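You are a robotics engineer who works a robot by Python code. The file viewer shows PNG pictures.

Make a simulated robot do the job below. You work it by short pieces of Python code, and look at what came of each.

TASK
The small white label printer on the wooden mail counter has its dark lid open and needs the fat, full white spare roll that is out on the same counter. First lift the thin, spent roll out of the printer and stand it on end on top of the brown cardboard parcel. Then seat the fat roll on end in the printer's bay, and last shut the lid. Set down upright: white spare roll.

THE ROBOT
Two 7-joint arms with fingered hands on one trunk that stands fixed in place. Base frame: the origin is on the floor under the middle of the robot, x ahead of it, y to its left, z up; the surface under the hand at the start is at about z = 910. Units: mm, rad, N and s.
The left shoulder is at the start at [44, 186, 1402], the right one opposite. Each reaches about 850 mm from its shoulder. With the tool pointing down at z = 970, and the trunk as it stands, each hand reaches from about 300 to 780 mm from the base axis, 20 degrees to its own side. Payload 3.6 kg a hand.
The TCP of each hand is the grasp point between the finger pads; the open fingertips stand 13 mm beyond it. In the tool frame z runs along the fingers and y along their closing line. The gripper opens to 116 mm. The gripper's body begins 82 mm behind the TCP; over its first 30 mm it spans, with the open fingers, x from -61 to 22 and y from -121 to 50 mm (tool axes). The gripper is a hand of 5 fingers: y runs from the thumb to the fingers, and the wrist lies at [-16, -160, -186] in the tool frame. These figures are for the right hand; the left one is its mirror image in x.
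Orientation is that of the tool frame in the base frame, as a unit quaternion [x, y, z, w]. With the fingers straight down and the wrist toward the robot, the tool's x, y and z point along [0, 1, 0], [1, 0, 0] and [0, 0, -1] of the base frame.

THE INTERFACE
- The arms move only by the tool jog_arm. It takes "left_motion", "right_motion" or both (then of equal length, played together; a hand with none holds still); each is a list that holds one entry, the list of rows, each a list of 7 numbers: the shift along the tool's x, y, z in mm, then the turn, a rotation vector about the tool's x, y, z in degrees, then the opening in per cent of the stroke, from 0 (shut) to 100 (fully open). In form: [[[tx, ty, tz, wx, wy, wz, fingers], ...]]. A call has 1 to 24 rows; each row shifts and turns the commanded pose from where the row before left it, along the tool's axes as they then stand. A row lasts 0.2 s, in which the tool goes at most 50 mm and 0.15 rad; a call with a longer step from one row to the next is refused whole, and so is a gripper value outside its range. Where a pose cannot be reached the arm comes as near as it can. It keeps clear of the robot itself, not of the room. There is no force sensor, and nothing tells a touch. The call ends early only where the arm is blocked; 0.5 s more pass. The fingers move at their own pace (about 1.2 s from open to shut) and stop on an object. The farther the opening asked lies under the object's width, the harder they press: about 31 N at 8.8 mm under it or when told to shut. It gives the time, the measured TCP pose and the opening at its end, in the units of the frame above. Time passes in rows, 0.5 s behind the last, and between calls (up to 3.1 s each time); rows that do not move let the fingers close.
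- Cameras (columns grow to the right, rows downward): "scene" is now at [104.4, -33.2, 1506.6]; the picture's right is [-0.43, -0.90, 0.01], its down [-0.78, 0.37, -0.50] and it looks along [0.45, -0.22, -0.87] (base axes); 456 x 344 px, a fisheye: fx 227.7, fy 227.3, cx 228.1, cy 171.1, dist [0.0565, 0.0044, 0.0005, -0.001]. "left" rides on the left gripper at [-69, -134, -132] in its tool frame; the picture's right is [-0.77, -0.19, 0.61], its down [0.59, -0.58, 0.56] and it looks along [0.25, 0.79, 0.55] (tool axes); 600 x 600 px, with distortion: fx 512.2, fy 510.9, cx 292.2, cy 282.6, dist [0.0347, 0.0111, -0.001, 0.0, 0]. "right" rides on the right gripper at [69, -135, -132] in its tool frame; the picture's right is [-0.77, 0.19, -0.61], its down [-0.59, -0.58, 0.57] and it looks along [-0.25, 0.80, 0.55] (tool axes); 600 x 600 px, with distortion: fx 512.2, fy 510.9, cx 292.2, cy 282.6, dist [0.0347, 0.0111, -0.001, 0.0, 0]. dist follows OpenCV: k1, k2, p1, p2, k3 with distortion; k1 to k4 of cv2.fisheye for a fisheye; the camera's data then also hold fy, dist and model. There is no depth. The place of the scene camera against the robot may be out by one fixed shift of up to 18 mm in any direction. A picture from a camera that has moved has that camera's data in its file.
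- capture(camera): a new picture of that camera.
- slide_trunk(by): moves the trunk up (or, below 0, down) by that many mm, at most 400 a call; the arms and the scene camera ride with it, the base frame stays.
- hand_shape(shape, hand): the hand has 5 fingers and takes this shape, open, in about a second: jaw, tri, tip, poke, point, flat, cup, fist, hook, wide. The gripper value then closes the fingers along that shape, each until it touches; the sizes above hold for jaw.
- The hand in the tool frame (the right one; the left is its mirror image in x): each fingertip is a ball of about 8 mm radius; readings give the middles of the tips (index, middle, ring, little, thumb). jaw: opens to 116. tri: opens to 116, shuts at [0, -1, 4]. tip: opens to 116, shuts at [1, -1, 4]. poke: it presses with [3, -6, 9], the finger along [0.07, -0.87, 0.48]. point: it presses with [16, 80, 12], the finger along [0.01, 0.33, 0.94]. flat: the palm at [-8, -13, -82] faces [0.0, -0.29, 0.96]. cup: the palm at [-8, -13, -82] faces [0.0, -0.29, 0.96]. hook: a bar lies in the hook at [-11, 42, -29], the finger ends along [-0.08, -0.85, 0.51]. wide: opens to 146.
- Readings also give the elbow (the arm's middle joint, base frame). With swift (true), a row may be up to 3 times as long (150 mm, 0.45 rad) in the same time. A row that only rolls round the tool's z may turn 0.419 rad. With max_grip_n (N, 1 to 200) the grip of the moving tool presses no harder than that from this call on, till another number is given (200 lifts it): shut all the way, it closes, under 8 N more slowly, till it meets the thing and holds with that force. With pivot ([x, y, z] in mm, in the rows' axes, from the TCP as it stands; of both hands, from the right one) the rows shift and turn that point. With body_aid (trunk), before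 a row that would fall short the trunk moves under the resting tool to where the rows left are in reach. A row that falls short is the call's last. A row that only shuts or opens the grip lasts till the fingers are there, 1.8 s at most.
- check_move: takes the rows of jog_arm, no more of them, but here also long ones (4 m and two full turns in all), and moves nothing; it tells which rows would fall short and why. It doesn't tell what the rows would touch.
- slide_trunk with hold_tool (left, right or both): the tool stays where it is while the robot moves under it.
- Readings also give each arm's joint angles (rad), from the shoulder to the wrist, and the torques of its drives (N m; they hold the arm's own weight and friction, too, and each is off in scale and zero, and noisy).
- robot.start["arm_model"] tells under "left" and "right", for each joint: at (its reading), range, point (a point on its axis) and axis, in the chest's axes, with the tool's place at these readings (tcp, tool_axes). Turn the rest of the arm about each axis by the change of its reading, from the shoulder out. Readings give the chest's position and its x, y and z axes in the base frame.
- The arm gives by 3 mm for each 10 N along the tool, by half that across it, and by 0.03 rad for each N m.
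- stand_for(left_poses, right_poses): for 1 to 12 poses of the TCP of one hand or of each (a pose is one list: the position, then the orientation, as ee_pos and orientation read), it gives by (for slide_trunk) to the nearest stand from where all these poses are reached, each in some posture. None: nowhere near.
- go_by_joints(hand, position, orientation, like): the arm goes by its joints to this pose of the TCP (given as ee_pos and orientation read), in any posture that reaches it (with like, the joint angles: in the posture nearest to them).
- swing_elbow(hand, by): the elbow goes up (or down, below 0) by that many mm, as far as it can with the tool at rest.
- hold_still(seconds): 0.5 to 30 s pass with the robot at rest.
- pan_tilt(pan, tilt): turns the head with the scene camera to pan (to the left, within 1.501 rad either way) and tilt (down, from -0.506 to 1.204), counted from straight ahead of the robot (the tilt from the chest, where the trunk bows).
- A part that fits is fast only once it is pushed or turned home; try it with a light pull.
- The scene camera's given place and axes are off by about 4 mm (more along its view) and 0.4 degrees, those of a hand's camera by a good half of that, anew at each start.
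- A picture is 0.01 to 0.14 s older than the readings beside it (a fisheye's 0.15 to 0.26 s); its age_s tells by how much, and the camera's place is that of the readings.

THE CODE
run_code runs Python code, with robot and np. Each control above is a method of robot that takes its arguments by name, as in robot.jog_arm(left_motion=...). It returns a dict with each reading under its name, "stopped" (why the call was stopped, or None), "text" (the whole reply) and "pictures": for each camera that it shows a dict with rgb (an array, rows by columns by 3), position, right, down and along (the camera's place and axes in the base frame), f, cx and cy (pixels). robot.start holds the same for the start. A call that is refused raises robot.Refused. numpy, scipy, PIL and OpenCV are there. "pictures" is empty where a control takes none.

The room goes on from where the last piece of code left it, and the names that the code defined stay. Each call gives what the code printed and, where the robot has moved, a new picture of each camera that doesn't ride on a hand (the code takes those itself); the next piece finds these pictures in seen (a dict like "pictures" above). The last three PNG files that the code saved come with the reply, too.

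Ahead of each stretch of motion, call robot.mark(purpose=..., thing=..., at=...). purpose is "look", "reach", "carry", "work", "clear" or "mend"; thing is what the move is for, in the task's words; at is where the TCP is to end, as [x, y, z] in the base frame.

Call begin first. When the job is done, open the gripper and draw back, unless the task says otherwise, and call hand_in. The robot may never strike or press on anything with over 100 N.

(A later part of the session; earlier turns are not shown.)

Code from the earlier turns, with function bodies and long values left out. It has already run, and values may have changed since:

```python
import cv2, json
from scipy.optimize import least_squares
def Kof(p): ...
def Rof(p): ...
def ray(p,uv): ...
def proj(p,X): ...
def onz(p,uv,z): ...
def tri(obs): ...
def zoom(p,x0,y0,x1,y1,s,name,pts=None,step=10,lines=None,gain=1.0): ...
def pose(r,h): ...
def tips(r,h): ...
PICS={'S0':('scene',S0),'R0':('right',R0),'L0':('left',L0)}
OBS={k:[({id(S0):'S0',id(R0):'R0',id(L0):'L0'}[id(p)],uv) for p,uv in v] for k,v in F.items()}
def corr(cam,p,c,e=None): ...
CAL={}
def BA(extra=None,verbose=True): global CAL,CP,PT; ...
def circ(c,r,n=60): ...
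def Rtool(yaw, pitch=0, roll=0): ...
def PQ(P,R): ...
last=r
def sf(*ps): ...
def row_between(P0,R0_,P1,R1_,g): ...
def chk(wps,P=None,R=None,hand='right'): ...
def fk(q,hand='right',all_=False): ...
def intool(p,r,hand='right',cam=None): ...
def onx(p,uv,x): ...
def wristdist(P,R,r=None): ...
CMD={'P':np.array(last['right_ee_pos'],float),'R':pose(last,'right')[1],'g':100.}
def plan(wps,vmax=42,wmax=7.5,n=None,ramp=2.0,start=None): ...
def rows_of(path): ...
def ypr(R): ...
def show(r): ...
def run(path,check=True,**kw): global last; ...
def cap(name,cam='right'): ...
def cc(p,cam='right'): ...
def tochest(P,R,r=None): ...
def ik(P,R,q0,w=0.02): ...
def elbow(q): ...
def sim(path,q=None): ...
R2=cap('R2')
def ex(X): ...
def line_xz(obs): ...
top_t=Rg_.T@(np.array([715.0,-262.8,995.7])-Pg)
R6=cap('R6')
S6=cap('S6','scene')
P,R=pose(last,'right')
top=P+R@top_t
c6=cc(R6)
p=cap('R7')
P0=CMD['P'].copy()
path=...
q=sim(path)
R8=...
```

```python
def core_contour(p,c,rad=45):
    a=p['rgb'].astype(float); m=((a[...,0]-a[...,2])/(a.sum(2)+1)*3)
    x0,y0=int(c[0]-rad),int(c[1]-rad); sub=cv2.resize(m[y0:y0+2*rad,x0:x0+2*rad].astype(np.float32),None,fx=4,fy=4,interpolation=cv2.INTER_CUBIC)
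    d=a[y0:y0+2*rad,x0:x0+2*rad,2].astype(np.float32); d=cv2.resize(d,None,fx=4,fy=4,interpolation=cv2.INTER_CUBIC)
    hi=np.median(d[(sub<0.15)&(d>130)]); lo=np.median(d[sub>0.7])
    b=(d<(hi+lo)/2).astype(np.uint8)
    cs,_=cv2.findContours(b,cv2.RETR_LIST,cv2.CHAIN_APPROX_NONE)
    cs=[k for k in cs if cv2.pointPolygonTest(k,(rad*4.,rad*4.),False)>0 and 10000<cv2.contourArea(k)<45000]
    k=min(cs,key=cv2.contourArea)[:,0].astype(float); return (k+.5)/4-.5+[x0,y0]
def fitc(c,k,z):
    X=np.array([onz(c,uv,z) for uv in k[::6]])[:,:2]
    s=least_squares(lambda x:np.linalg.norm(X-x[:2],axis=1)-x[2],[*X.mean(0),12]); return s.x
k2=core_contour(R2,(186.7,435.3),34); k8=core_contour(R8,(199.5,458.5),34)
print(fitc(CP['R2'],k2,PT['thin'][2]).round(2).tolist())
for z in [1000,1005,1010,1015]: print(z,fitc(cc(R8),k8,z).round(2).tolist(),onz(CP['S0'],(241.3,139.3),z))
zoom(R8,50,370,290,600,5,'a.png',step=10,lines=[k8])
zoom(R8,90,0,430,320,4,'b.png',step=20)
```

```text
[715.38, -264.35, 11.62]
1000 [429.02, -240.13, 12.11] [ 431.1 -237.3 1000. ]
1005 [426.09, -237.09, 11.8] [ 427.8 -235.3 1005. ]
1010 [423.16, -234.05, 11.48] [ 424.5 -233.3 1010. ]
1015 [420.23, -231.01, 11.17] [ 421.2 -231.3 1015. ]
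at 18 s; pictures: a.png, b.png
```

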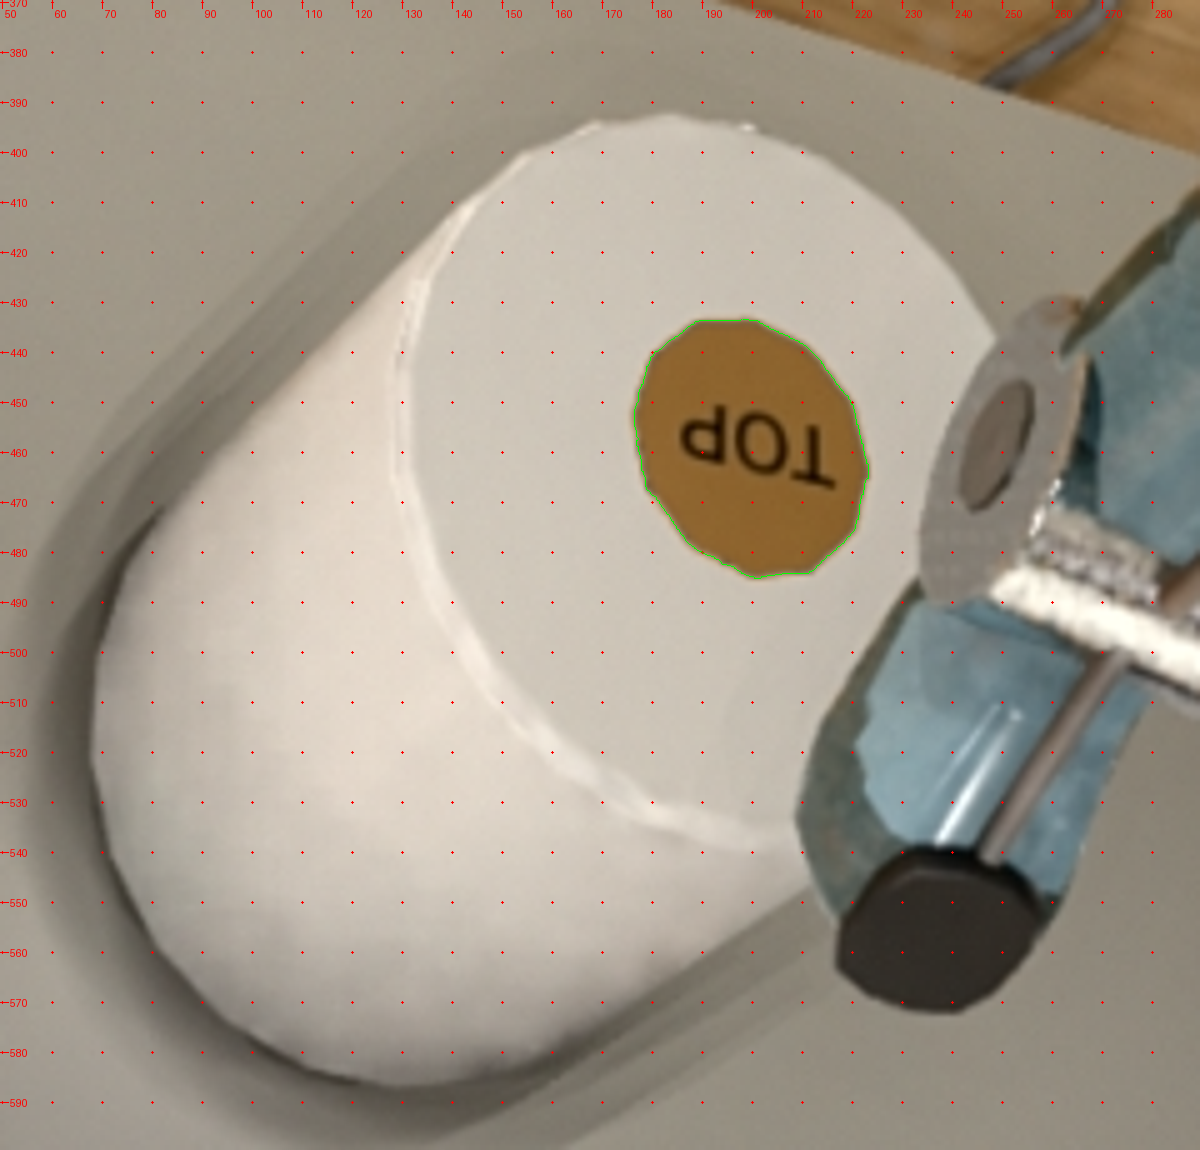

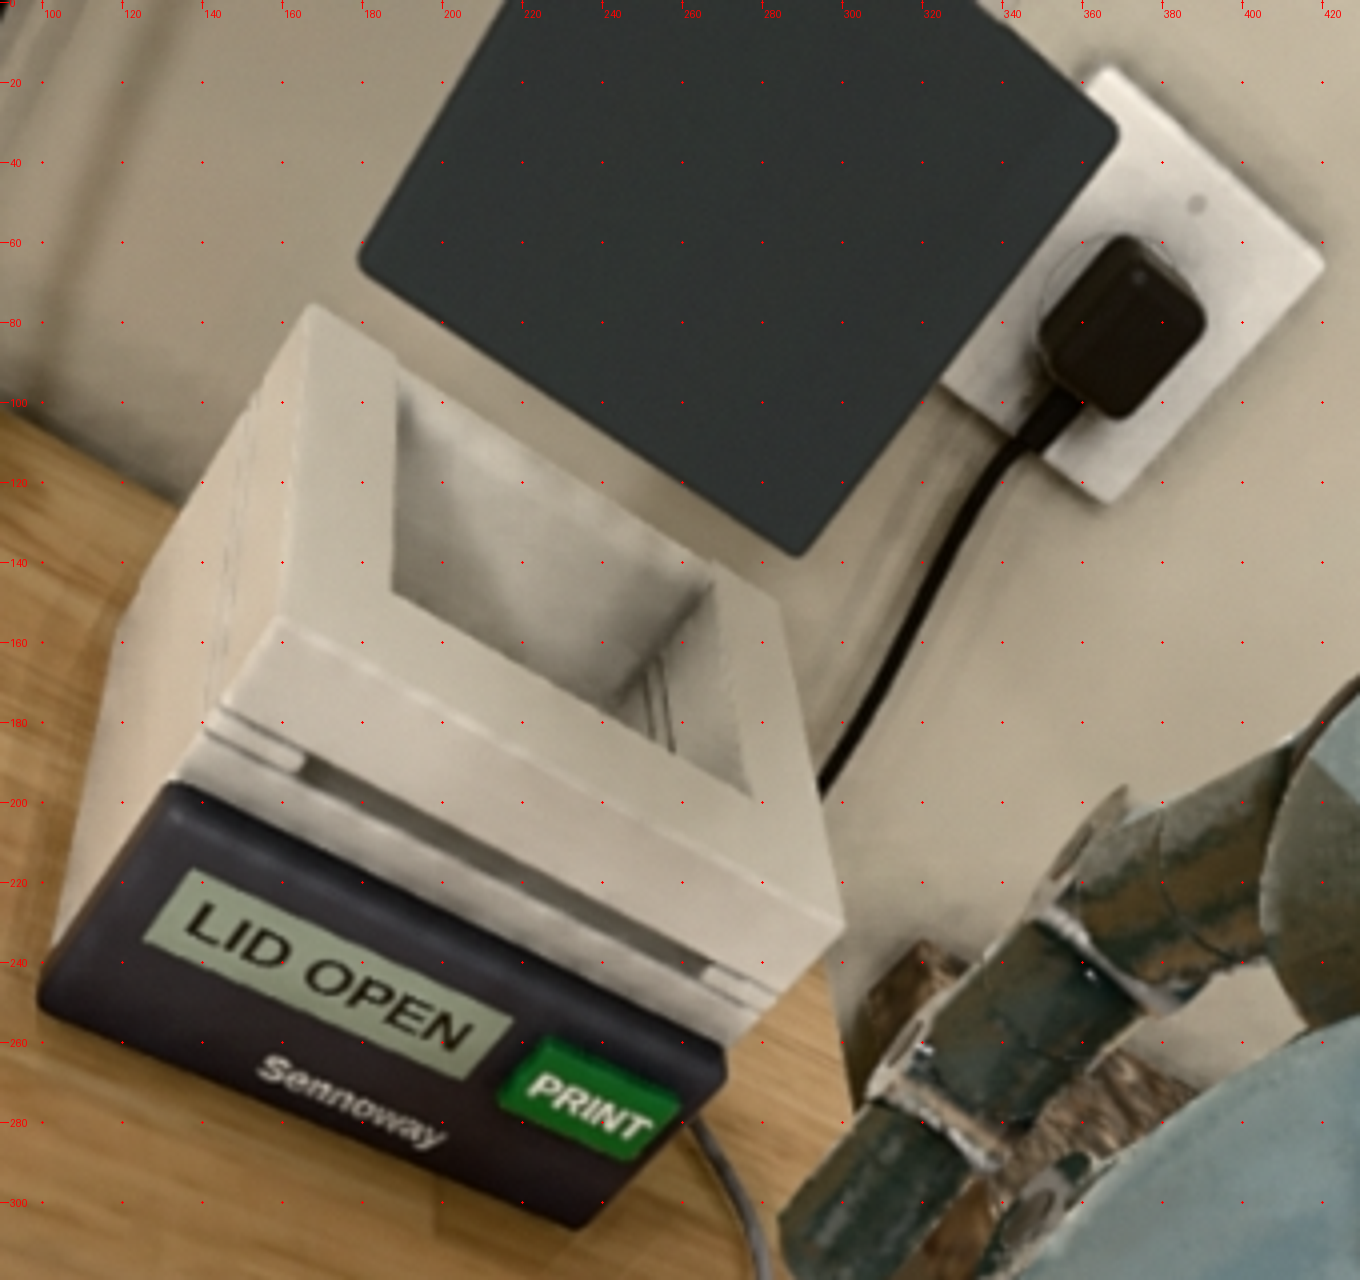

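```python
PICS['R8']=('right',R8)
for k,uv in dict(bayFL=(187.3,147.3),bayFR=(278,199.5),topBL=(167.5,75),topBR=(284,150),topFR=(301,230.5),dot=(388.5,50.5),plateTR=(421,66),plateBR=(366,126),print=(236.7,274.5),nL=(188,88)).items(): OBS[k].append(('R8',uv))
OBS['fat']=[('R8',(199.7,458.8)),('S0',(241.3,139.3))]
BA(ex,verbose=False)
for k in ['fat','thin','bayFL','bayFR','topBL','topBR','topFR','nL','nR','tapeBL','knot']: print(k,PT[k],[round(float(np.linalg.norm(proj(CP[n],PT[k])[0]-uv)),1) for n,uv in OBS[k]])
print({k:v.round(2).tolist() for k,v in CAL.items()})
print(fitc(CP['R2'],k2,PT['thin'][2]).round(2).tolist())
c8=CP['R8']
topedge=np.array([(168,394),(183,392.3),(200,395.3),(215,402),(230,412),(243,429),(128,450),(129,470),(136,493),(152,517),(177,534),(200,539)],float)
botedge=np.array([(72,487),(68.3,505),(68,522),(72,542),(82,561),(97,575),(115,584.5),(132,587),(150,584)],float)
for z in [1003,1006,1009,1012]:
    cf=fitc(c8,k8,z); rt=np.mean([np.linalg.norm(onz(c8,uv,z-1)[:2]-cf[:2]) for uv in topedge])
    s=least_squares(lambda x:[np.linalg.norm(onz(c8,uv,x[0]+1)[:2]-cf[:2])-rt for uv in botedge],[950.])
    print(z,cf.round(2).tolist(),'R',round(rt,1),'bottom',s.x,'H',z-s.x,s.fun)
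```

```text
fat [ 422.1 -232.1 1012.2] [0.1, 0.3]
thin [ 715.5 -264.2  995.2] [0.3, 0.2, 0.2]
bayFL [ 671.5 -221.  1009.5] [0.4, 0.4, 0.7]
bayFR [ 672.  -308.  1010.1] [0.6, 1.2, 0.7, 0.7]
topBL [ 771.8 -200.1 1009.3] [0.2, 0.6, 0.3, 0.3]
topBR [ 771.6 -328.7 1009.6] [0.5, 0.3, 0.3, 0.2]
topFR [ 642.8 -328.5 1009.9] [0.1, 0.2, 0.2, 0.5]
nL [ 771.6 -220.7 1009.6] [0.2, 0.4, 0.7]
nR [ 771.5 -307.3 1009.5] [0.2, 0.5]
tapeBL [724.8 103.4 978.6] [0.2, 0.4, 0.1]
knot [774.3 125.1 913.2] [0.5, 0.6, 0.4]
{'scene': [3.35, -7.21, -16.56, 0.21, -0.01, 0.1], 'right': [0.27, -1.32, 3.25, -0.1, -0.03, 0.03], 'left': [0.48, -0.69, -0.3, 0.03, -0.08, -0.14]}
[715.54, -264.57, 11.62]
1003 [427.75, -237.94, 11.92] R 33.8 bottom [941.5] H [61.5] [ 0.5  0.  -0.1  0.1  0.1 -0.2 -0.1 -0.1 -0.3]
1006 [425.99, -236.12, 11.73] R 33.3 bottom [945.5] H [60.5] [ 0.5  0.  -0.1  0.1  0.1 -0.2 -0.1 -0.1 -0.2]
1009 [424.23, -234.3, 11.54] R 32.8 bottom [949.4] H [59.6] [ 0.5  0.  -0.1  0.1  0.1 -0.2 -0.1 -0.1 -0.2]
1012 [422.47, -232.48, 11.35] R 32.2 bottom [953.4] H [58.6] [ 0.5  0.  -0.1  0.1  0.1 -0.2 -0.1 -0.1 -0.2]
at 18 s; pictures: none, as the robot has not moved
```

```python
path=plan([([425.3,-234.6,1003.7],Rtool(-20,-3.5),76)],vmax=18,ramp=2.5)
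r=run(path)
R9=cap('R9'); c9=cc(R9)
fat=np.array([424.2,-234.3,1009.])
zoom(R9,90,260,400,570,4,'a.png',step=10,pts=proj(c9,tips(last,'right')),lines=[proj(c9,circ(fat-[0,0,1],32.8)),proj(c9,circ(fat-[0,0,58.5],32.8)),proj(c9,circ(fat,11.6))])
print(tips(last,'right'))
```

```text
7 rows
t 19.8 stopped None P [ 424.9 -233.5 1005.1] cmd [ 425.3 -234.6 1003.7] ypr [-19.79, -3.6, 0.13] cmd [-20.0, -3.5, 0.0] open 88.5
 tips [[0.2, 51.2, 4.5], [-9.1, -21.2, -40.4], [-25.5, -27.1, -51.9], [-36.5, -28.7, -60.1], [0.5, -53.1, 4.1]] 
 q [0.185, 0.986, -0.819, 2.318, -0.155, -1.466, 1.491] tau [8.06, 7.44, 5.77, 4.38, -1.39, 0.13, 0.1] chest [22.1, 1.7, 1384.4] elbow [92.5, -436.1, 1203.5]
[[ 473.3 -250.7 1003.8]
 [ 399.5 -234.1 1044.1]
 [ 387.7 -247.3 1055.1]
 [ 382.  -257.  1063.2]
 [ 375.5 -215.2  997.7]]
at 20 s; pictures: scene, a.png
```

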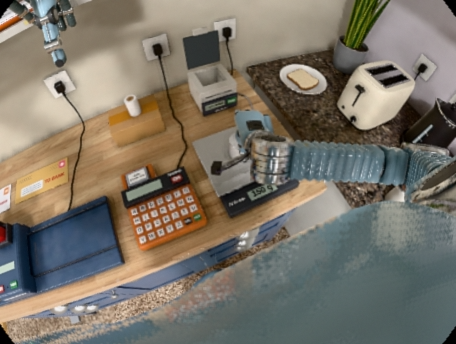

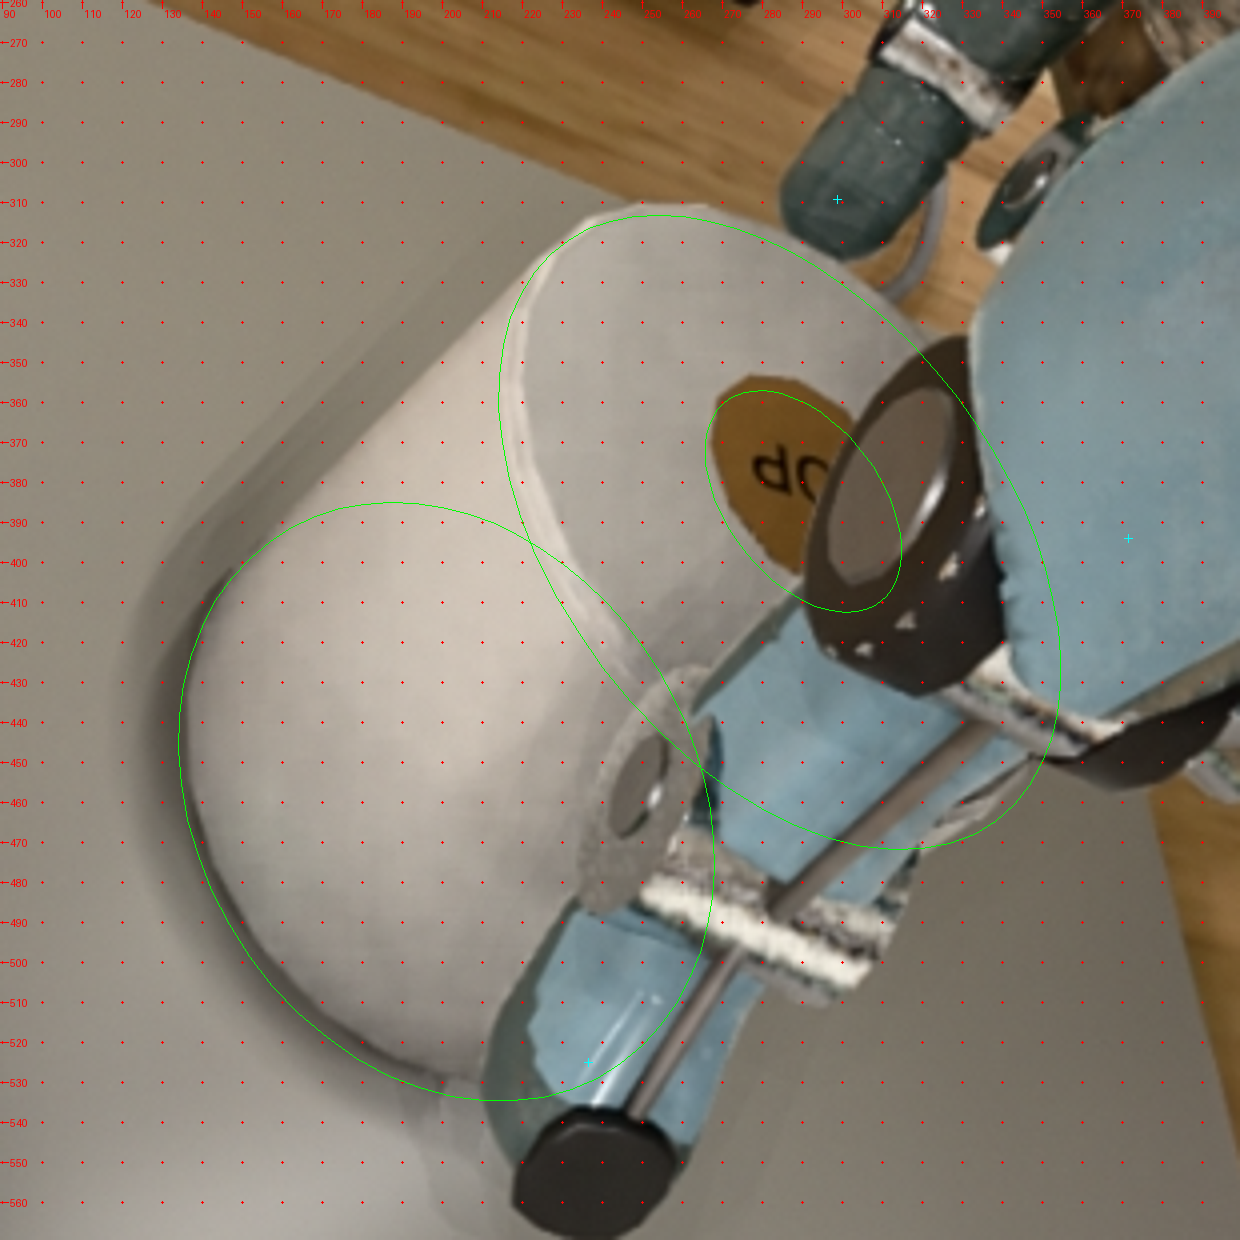

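```python
c0=proj(c9,fat)[0]; print(c0)
X,e=tri([(cc(R8),(199.7,458.8)),(c9,c0+[1.5,-4])]); print(X,e)
for z in [1009,1011,1013,1015]:
    Xz=onz(cc(R8),(199.7,458.8),z); print(z,Xz,proj(c9,Xz)[0]-c0)
P,R=pose(last,'right'); print(R.T@(X-P))
T9=intool(R9,last); print(T9['position'])
for nm,uv,xs in [('thumb IP side',(249,456),(9,11)),('idx DIP side',(316,257),(8,10)),('mid PIP side',(346,304),(-6,-3,0))]:
    print(nm,[onx(T9,uv,x) for x in xs])
```

```text
[290.9 384. ]
[ 420.8 -230.5 1014.6] [np.float64(0.5877946141132186), np.float64(0.5877946141129757)]
1009 [ 423.6 -234.3 1009. ] [0.2 1.3]
1011 [ 422.5 -233.1 1011. ] [1.4 0.3]
1013 [ 421.3 -231.9 1013. ] [ 2.6 -0.6]
1015 [ 420.1 -230.7 1015. ] [ 3.8 -1.6]
[ 1.5 -4.3 -9.8]
[  67.6 -130.3 -130.9]
thumb IP side [array([  9. , -39.7,  -8.1]), array([ 11. , -42.8, -12.3])]
idx DIP side [array([  8. ,  68. , -13.3]), array([ 10. ,  61.3, -17.2])]
mid PIP side [array([ -6. ,  36.3, -23.4]), array([ -3. ,  29.5, -27.7]), array([  0. ,  22.7, -32.1])]
at 20 s; pictures: none, as the robot has not moved
```

```python
r=run([(CMD['P'].copy(),CMD['R'],0.)],check=False,max_grip_n=15)
R10=cap('R10'); c10=cc(R10)
fat=np.array([422.4,-232.9,1011.5])
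zoom(R10,90,260,400,570,4,'a.png',step=10,pts=proj(c10,tips(last,'right')),lines=[proj(c10,circ(fat-[0,0,1],32.4)),proj(c10,circ(fat-[0,0,57.8],32.4)),proj(c10,circ(fat,11.5))])
print(tips(last,'right'))
```

```text
1 rows
t 22.0 stopped None P [ 425.  -233.8 1005.1] cmd [ 425.3 -234.6 1003.7] ypr [-19.73, -3.66, 0.23] cmd [-20.0, -3.5, 0.0] open 65.8
 tips [[-0.7, 39.6, 5.5], [-10.0, -21.3, -50.2], [-25.9, -27.4, -63.9], [-37.4, -28.4, -70.5], [1.5, -43.1, 4.9]] 
 q [0.185, 0.988, -0.817, 2.316, -0.155, -1.463, 1.492] tau [6.83, 8.6, 4.83, 4.31, -0.89, -0.3, 0.0] chest [21.5, 0.8, 1385.3] elbow [90.5, -437.8, 1201.3]
[[ 462.3 -247.9 1002.1]
 [ 398.5 -235.1 1053.8]
 [ 386.6 -247.8 1067. ]
 [ 381.4 -258.2 1073.5]
 [ 385.3 -218.   997.5]]
at 22 s; pictures: scene, a.png
```

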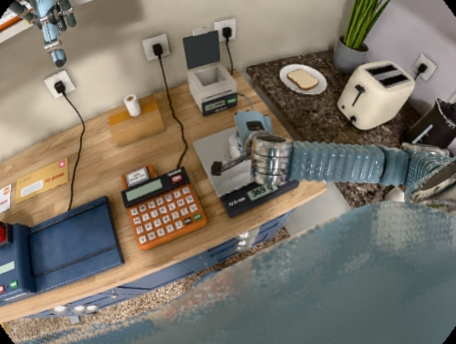

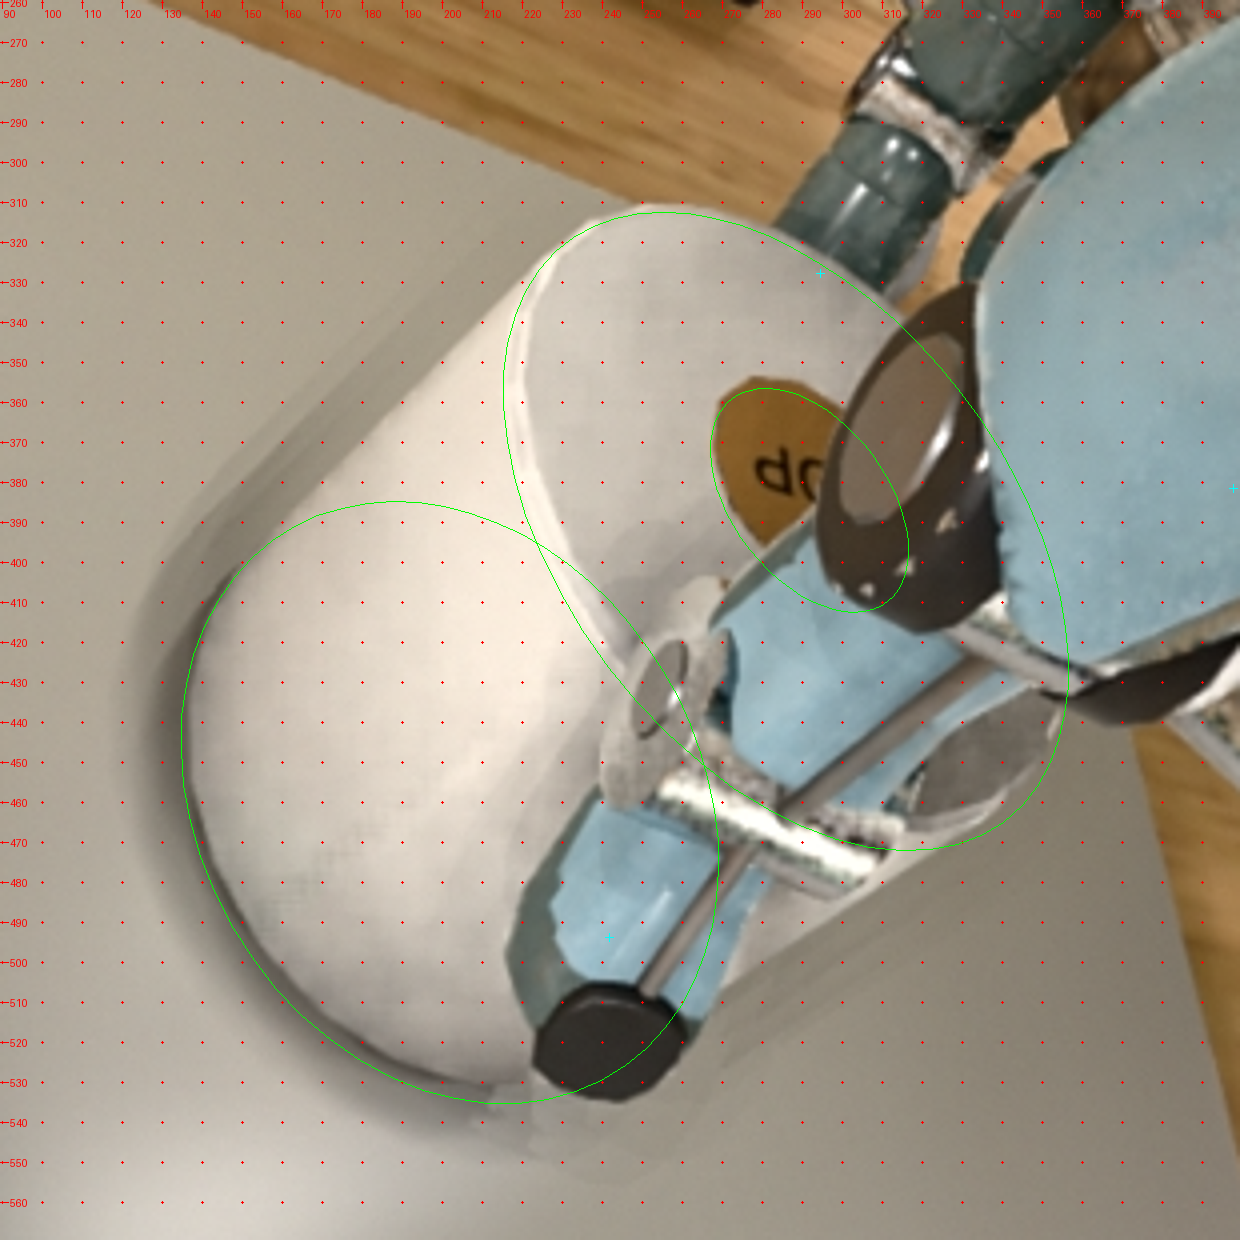

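```python
Pg,Rg_=pose(last,'right'); fat_t=Rg_.T@(fat-Pg); up_t=Rg_.T@np.array([0,0,1.]); print(fat_t)
robot.mark(purpose='carry',thing='fat white spare roll',at=[713,-262,989])
P0=CMD['P'].copy()
path=plan([(P0+[1,0,22],CMD['R'],0),(P0+[20,-2,58],Rtool(-21,-3.5),0)],vmax=20,ramp=2.5)
r=run(path)
R11=cap('R11'); c11=cc(R11)
def rollview(p,name,extra=[],box=(90,260,400,570),s=4):
    c=cc(p); P,R=pose(last,'right'); f=P+R@fat_t; print('roll top',f,'bottom z',f[2]-58.8)
    zoom(p,*box,s,name,step=20,pts=proj(c,tips(last,'right')),lines=[proj(c,circ(f-[0,0,1],32.4)),proj(c,circ(f-[0,0,57.8],32.4)),proj(c,circ(f,11.5))]+[proj(c,e) for e in extra])
rollview(R11,'a.png')
```

```text
[-0.  -2.3 -6.6]
6 rows
t 23.7 stopped None P [ 443.  -235.3 1060.8] cmd [ 445.3 -236.6 1061.7] ypr [-20.79, -3.4, 0.3] cmd [-21.0, -3.5, 0.0] open 66.0
 tips [[-0.7, 39.6, 5.5], [-8.6, -20.5, -55.7], [-26.4, -24.6, -65.9], [-37.2, -26.1, -71.9], [1.5, -43.1, 4.9]] 
 q [0.295, 1.023, -0.719, 2.398, 0.03, -1.59, 1.435] tau [9.94, 8.18, 6.77, 4.02, -1.54, 0.29, 0.05] chest [22.8, 1.0, 1383.8] elbow [120.4, -442.1, 1221.3]
roll top [ 440.4 -234.4 1067.2] bottom z 1008.4123327850259
at 24 s; pictures: scene, a.png
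```

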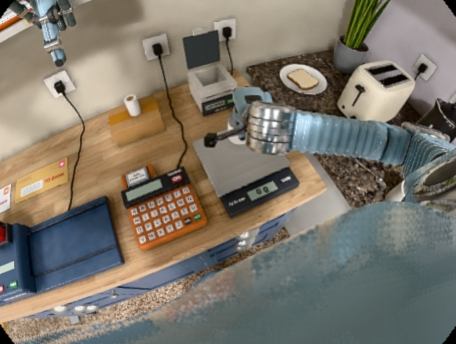

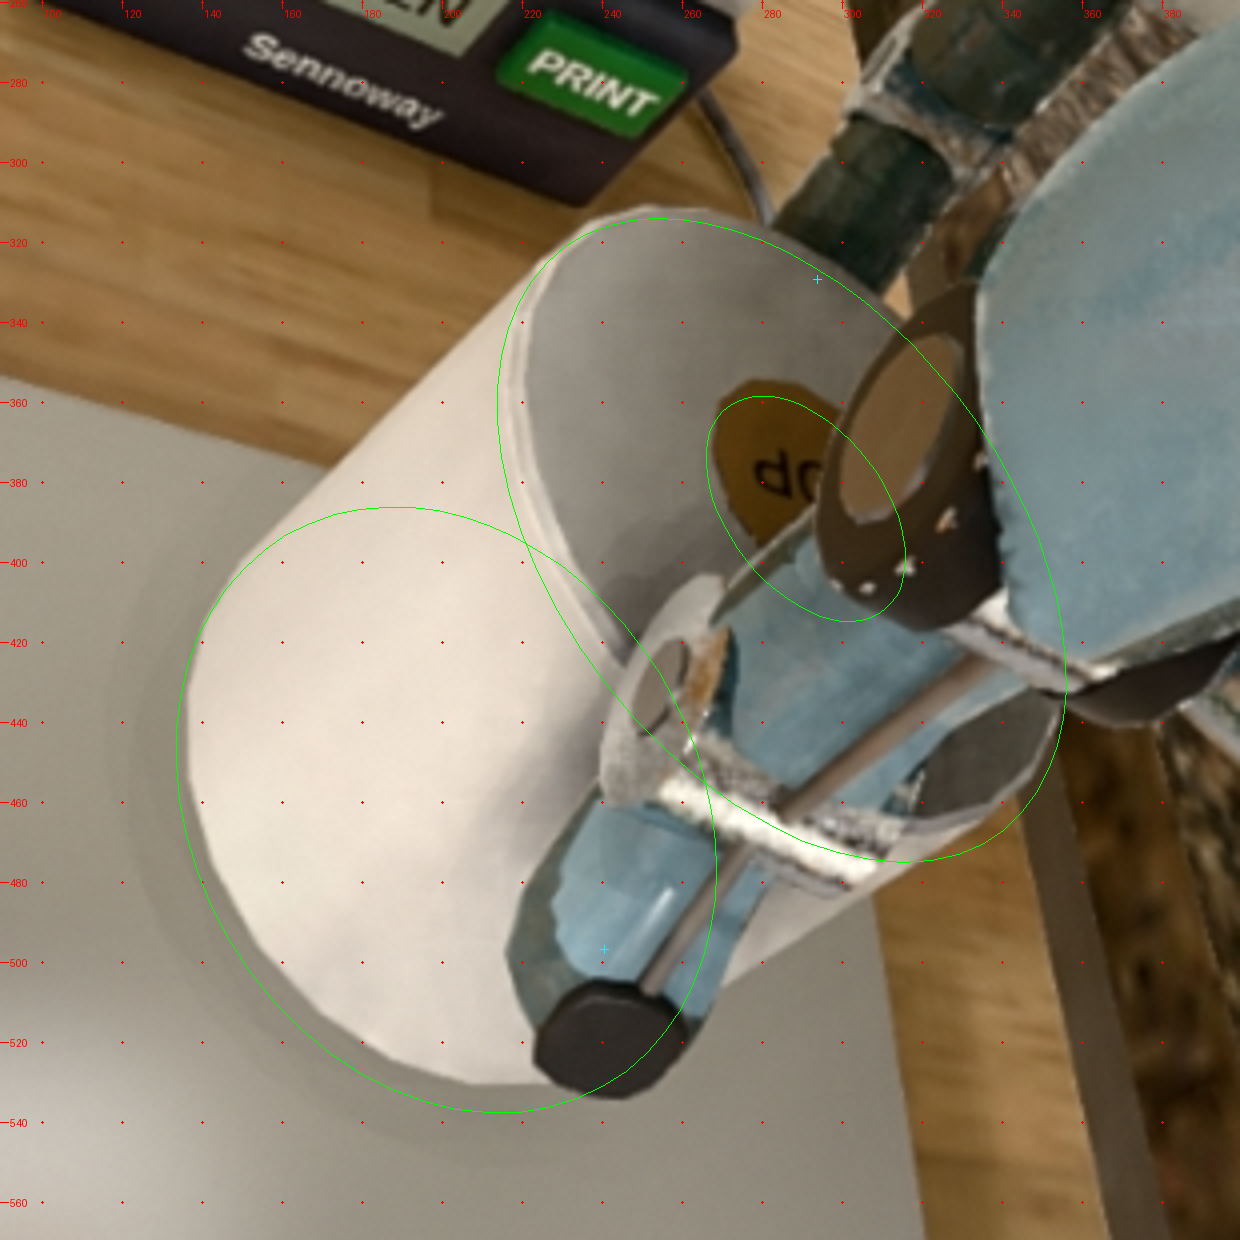

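```python
Rg=Rtool(-45.2,-3.5)
path=plan([([560,-250,1090],Rtool(-32,-3.5),0),([680,-261,1090],Rtool(-44,-3.5),0),([714.5,-264,1073],Rg,0)],vmax=32,ramp=3)
r=run(path)
R12=cap('R12'); S12=cap('S12','scene')
zr=1009.6
bay=[[671.7,-220.8,zr],[758.3,-220.8,zr],[758.3,-307.6,zr],[671.7,-307.6,zr],[671.7,-220.8,zr]]
rollview(R12,'a.png',[bay],box=(0,270,420,600),s=3)
zoom(S12,160,10,260,125,10,'b.png',step=10,lines=[proj(cc(S12,'scene'),bay)])
```

```text
12 rows
t 27.0 stopped None P [ 712.9 -263.6 1073.8] cmd [ 714.5 -264.  1073. ] ypr [-45.18, -3.55, -0.1] cmd [-45.2, -3.5, 0.0] open 65.4
 tips [[-0.7, 39.6, 5.5], [-8.6, -20.5, -55.7], [-26.4, -24.6, -65.9], [-37.2, -26.1, -71.9], [1.5, -43.1, 4.9]] 
 q [0.958, 0.513, -0.698, 1.101, 0.066, -1.424, 1.365] tau [22.27, 7.08, 5.34, 4.71, -1.57, 0.3, 0.1] chest [23.1, 1.2, 1384.2] elbow [301.8, -281.1, 1248.8]
roll top [ 711.  -261.7 1080.2] bottom z 1021.4053618979947
at 27 s; pictures: scene, a.png, b.png
```

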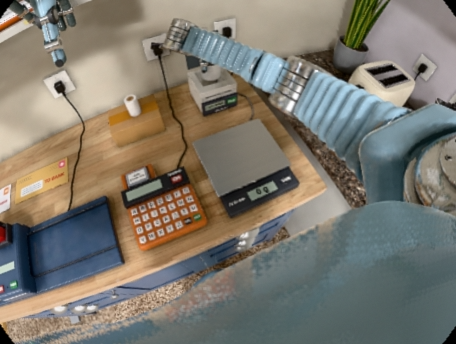

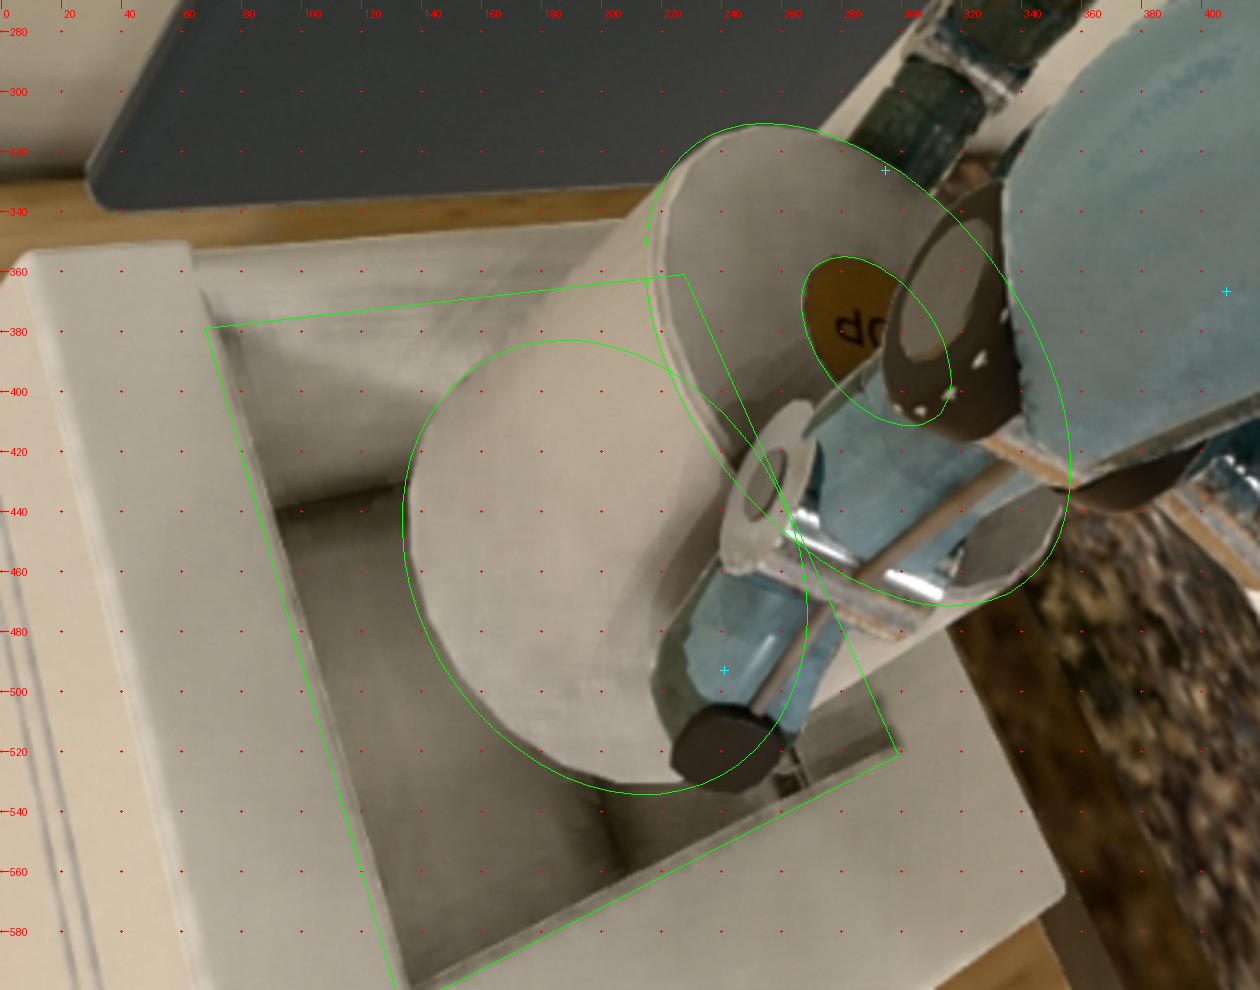

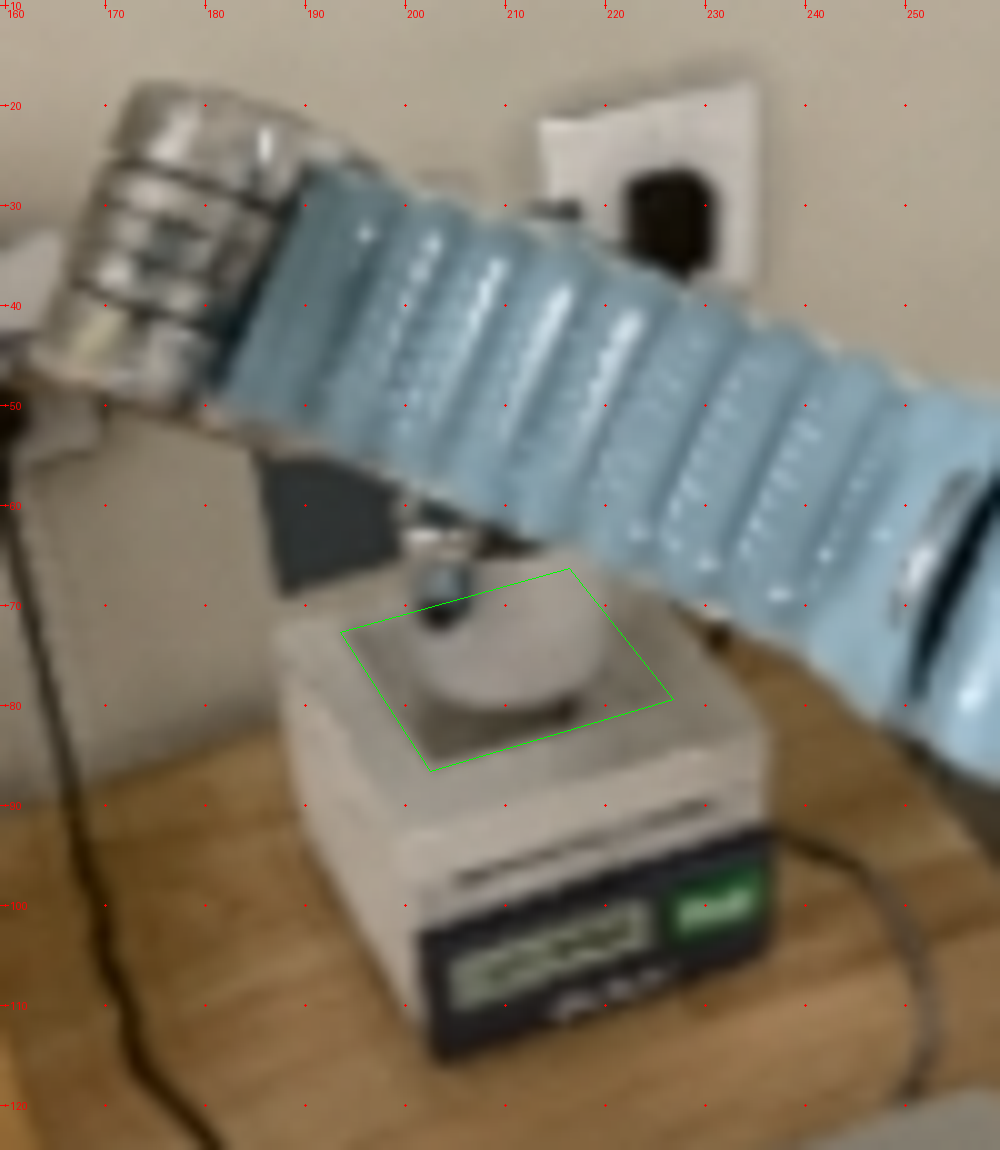

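```python
path=plan([([714.6,-264.0,1010],Rg,0),([714.4,-263.9,987.0],Rg,0)],vmax=14,ramp=3.5)
r=run(path)
R13=cap('R13')
rollview(R13,'a.png',[bay],box=(80,180,500,570),s=3)
```

```text
10 rows
t 29.2 stopped None P [ 713.9 -263.6  992. ] cmd [ 714.4 -263.9  987. ] ypr [-45.08, -3.38, 0.09] cmd [-45.2, -3.5, 0.0] open 64.9
 tips [[0.3, 38.3, 5.6], [-8.6, -20.5, -55.7], [-26.4, -24.6, -65.9], [-37.2, -26.1, -71.9], [0.1, -42.5, 4.6]] 
 q [0.932, 0.414, -0.764, 0.85, 0.005, -1.218, 1.471] tau [16.01, 4.38, 3.21, 2.9, -0.2, 0.41, 0.01] chest [20.7, 0.2, 1384.5] elbow [302.2, -255.4, 1227.8]
roll top [ 712.  -261.7  998.4] bottom z 939.6134151283172
at 29 s; pictures: scene, a.png
```

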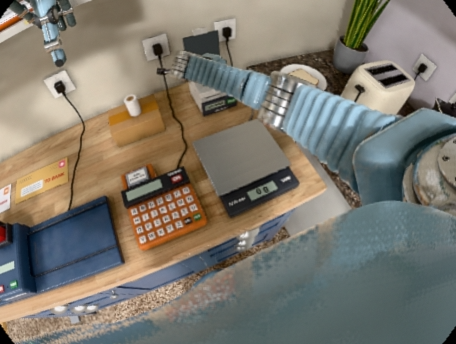

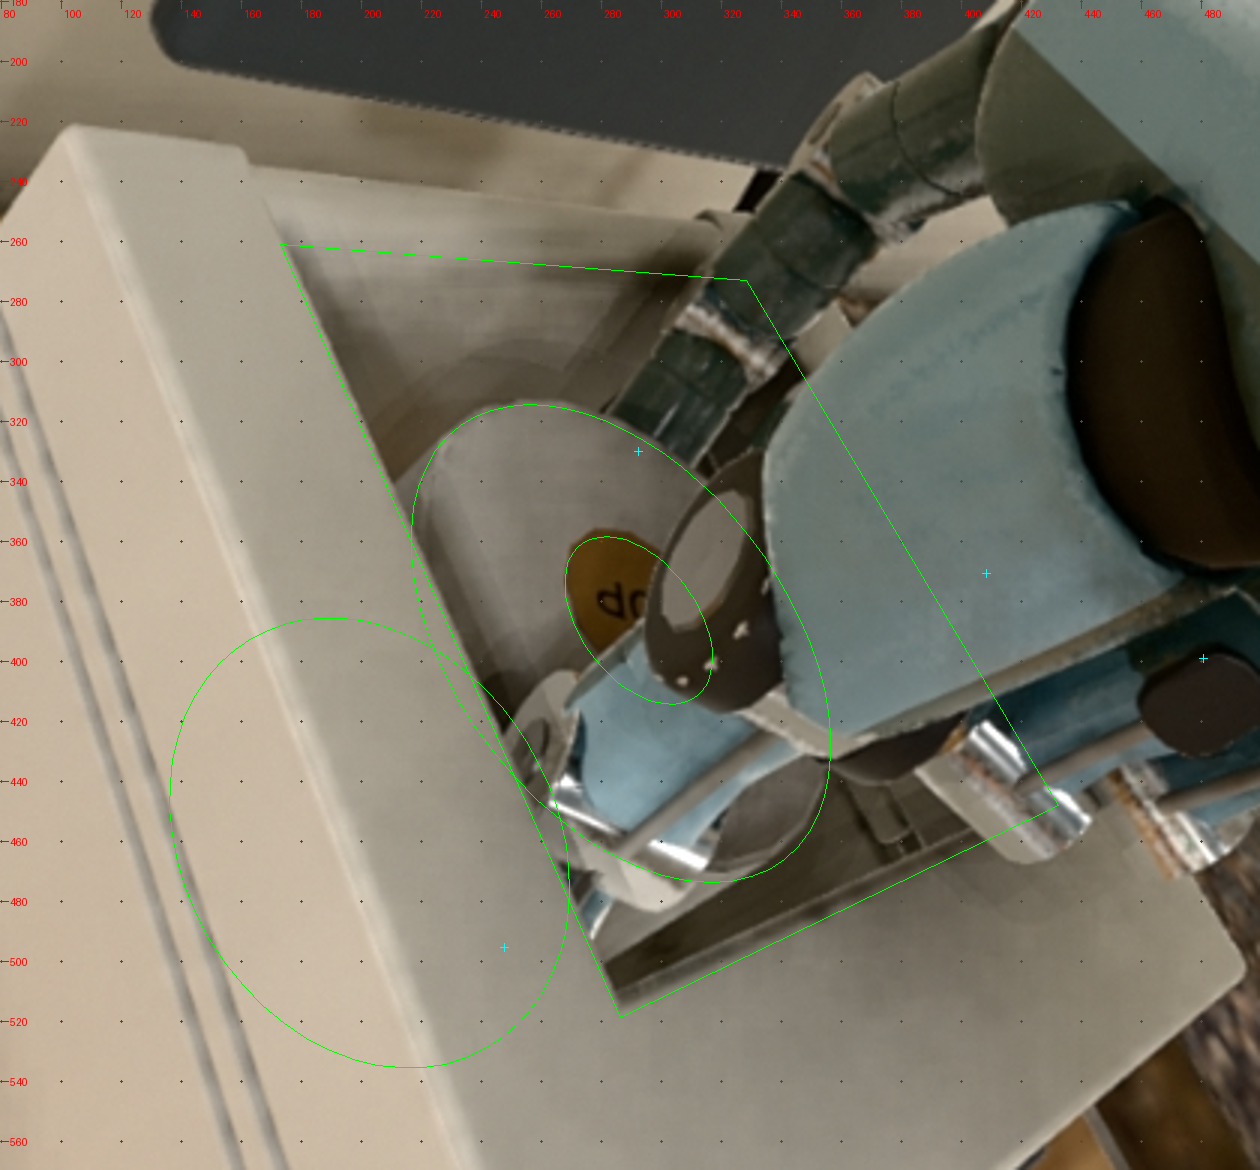

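```python
robot.mark(purpose='clear',thing='fat white spare roll',at=[710,-262,1062])
Pr=CMD['P']+[0,0,3.0]
r=run([(Pr,Rg,0.),(Pr,Rg,62.5)],check=False)
R14=cap('R14'); rollview(R14,'b.png',[bay],box=(80,180,500,570),s=3)
```

```text
2 rows
t 30.7 stopped None P [ 713.8 -264.   992.1] cmd [ 714.4 -263.9  990. ] ypr [-45.33, -3.23, 0.03] cmd [-45.2, -3.5, -0.0] open 69.0
 tips [[-0.3, 39.0, 5.6], [-8.6, -20.5, -55.7], [-26.4, -24.6, -65.9], [-37.2, -26.1, -71.9], [-0.6, -43.9, 5.2]] 
 q [0.932, 0.414, -0.763, 0.853, 0.007, -1.222, 1.471] tau [18.36, 4.79, 3.16, 3.96, -0.82, 0.6, 0.01] chest [20.7, -0.7, 1384.8] elbow [302.2, -255.4, 1227.8]
roll top [ 711.9 -262.1  998.5] bottom z 939.7205330547209
at 31 s; pictures: scene, b.png
```

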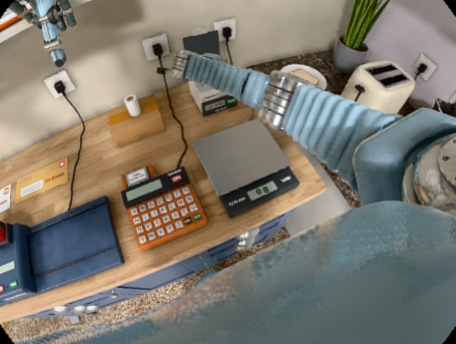

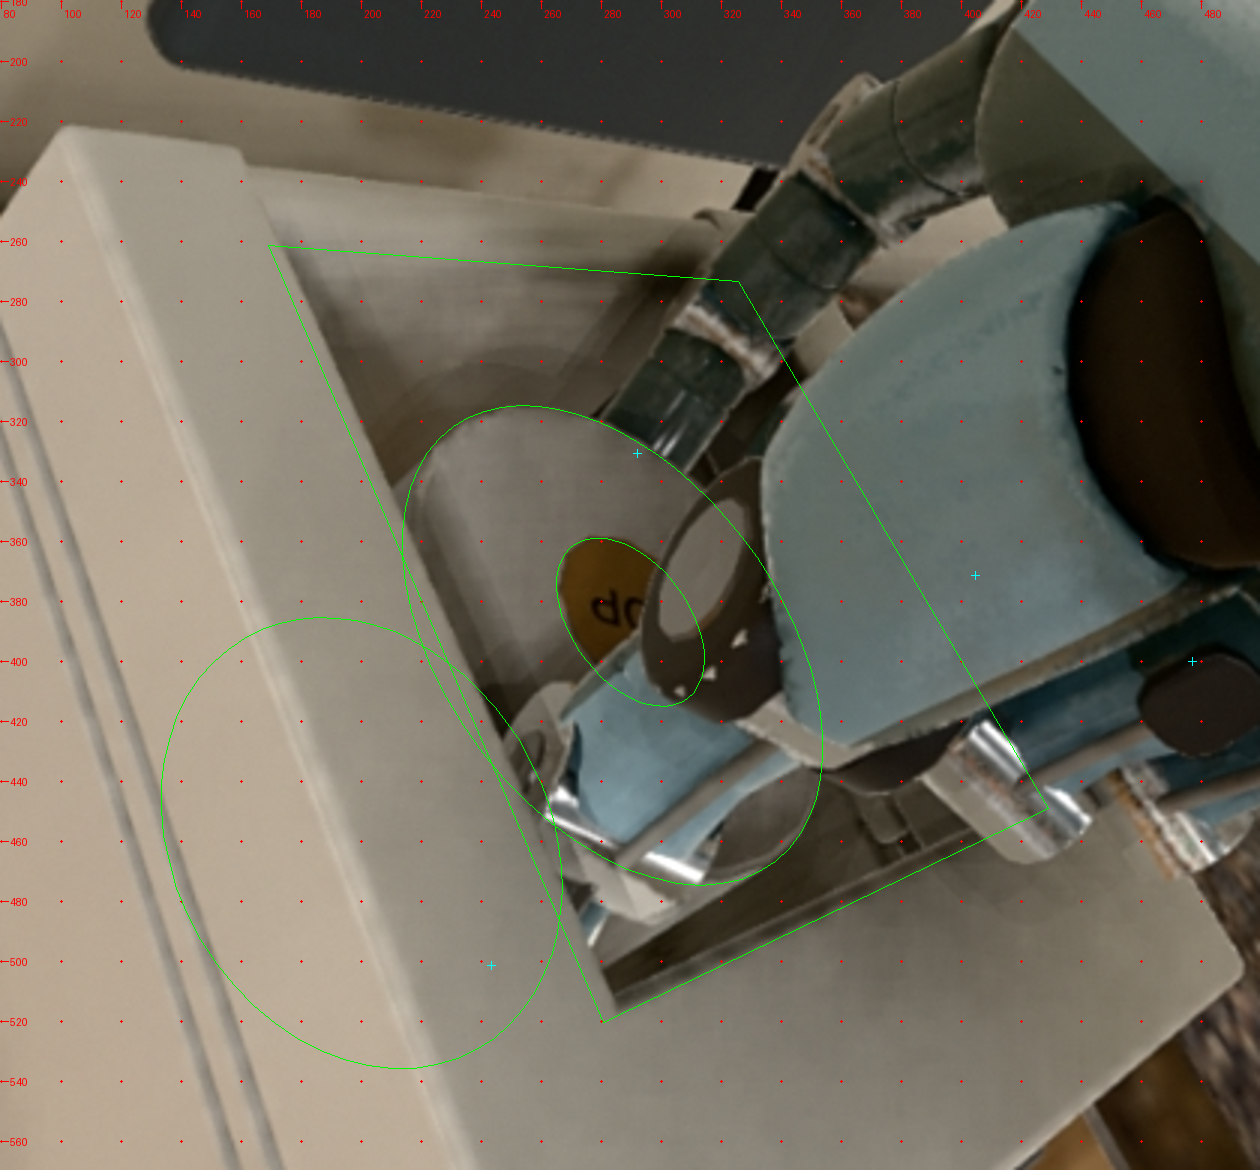

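```python
path=plan([([714.2,-263.7,1022],Rg,62.5),([706,-262.5,1066],Rtool(-42,-3.5),70)],vmax=22,ramp=3)
r=run(path)
R15=cap('R15'); c15=cc(R15); S15=cap('S15','scene')
seat=np.array([712,-262,996.0])
zoom(R15,0,270,420,600,3,'a.png',step=20,lines=[proj(c15,bay),proj(c15,circ(seat-[0,0,1],32.4)),proj(c15,circ(seat,11.5))],gain=1.15)
zoom(S15,160,10,260,125,10,'b.png',step=10,lines=[proj(cc(S15,'scene'),circ(seat,11.5))])
```

```text
7 rows
t 32.6 stopped None P [ 704.6 -262.3 1066.8] cmd [ 706.  -262.5 1066. ] ypr [-41.84, -3.28, 0.04] cmd [-42.0, -3.5, -0.0] open 82.6
 tips [[0.0, 48.3, 5.0], [-9.2, -21.2, -40.6], [-26.6, -26.9, -51.2], [-37.5, -28.7, -60.0], [0.3, -50.5, 3.9]] 
 q [0.925, 0.562, -0.733, 1.185, 0.105, -1.403, 1.365] tau [20.24, 6.9, 5.4, 3.97, -1.35, 0.25, 0.11] chest [21.8, 0.1, 1383.9] elbow [297.3, -296.7, 1243.4]
at 33 s; pictures: scene, a.png, b.png
```

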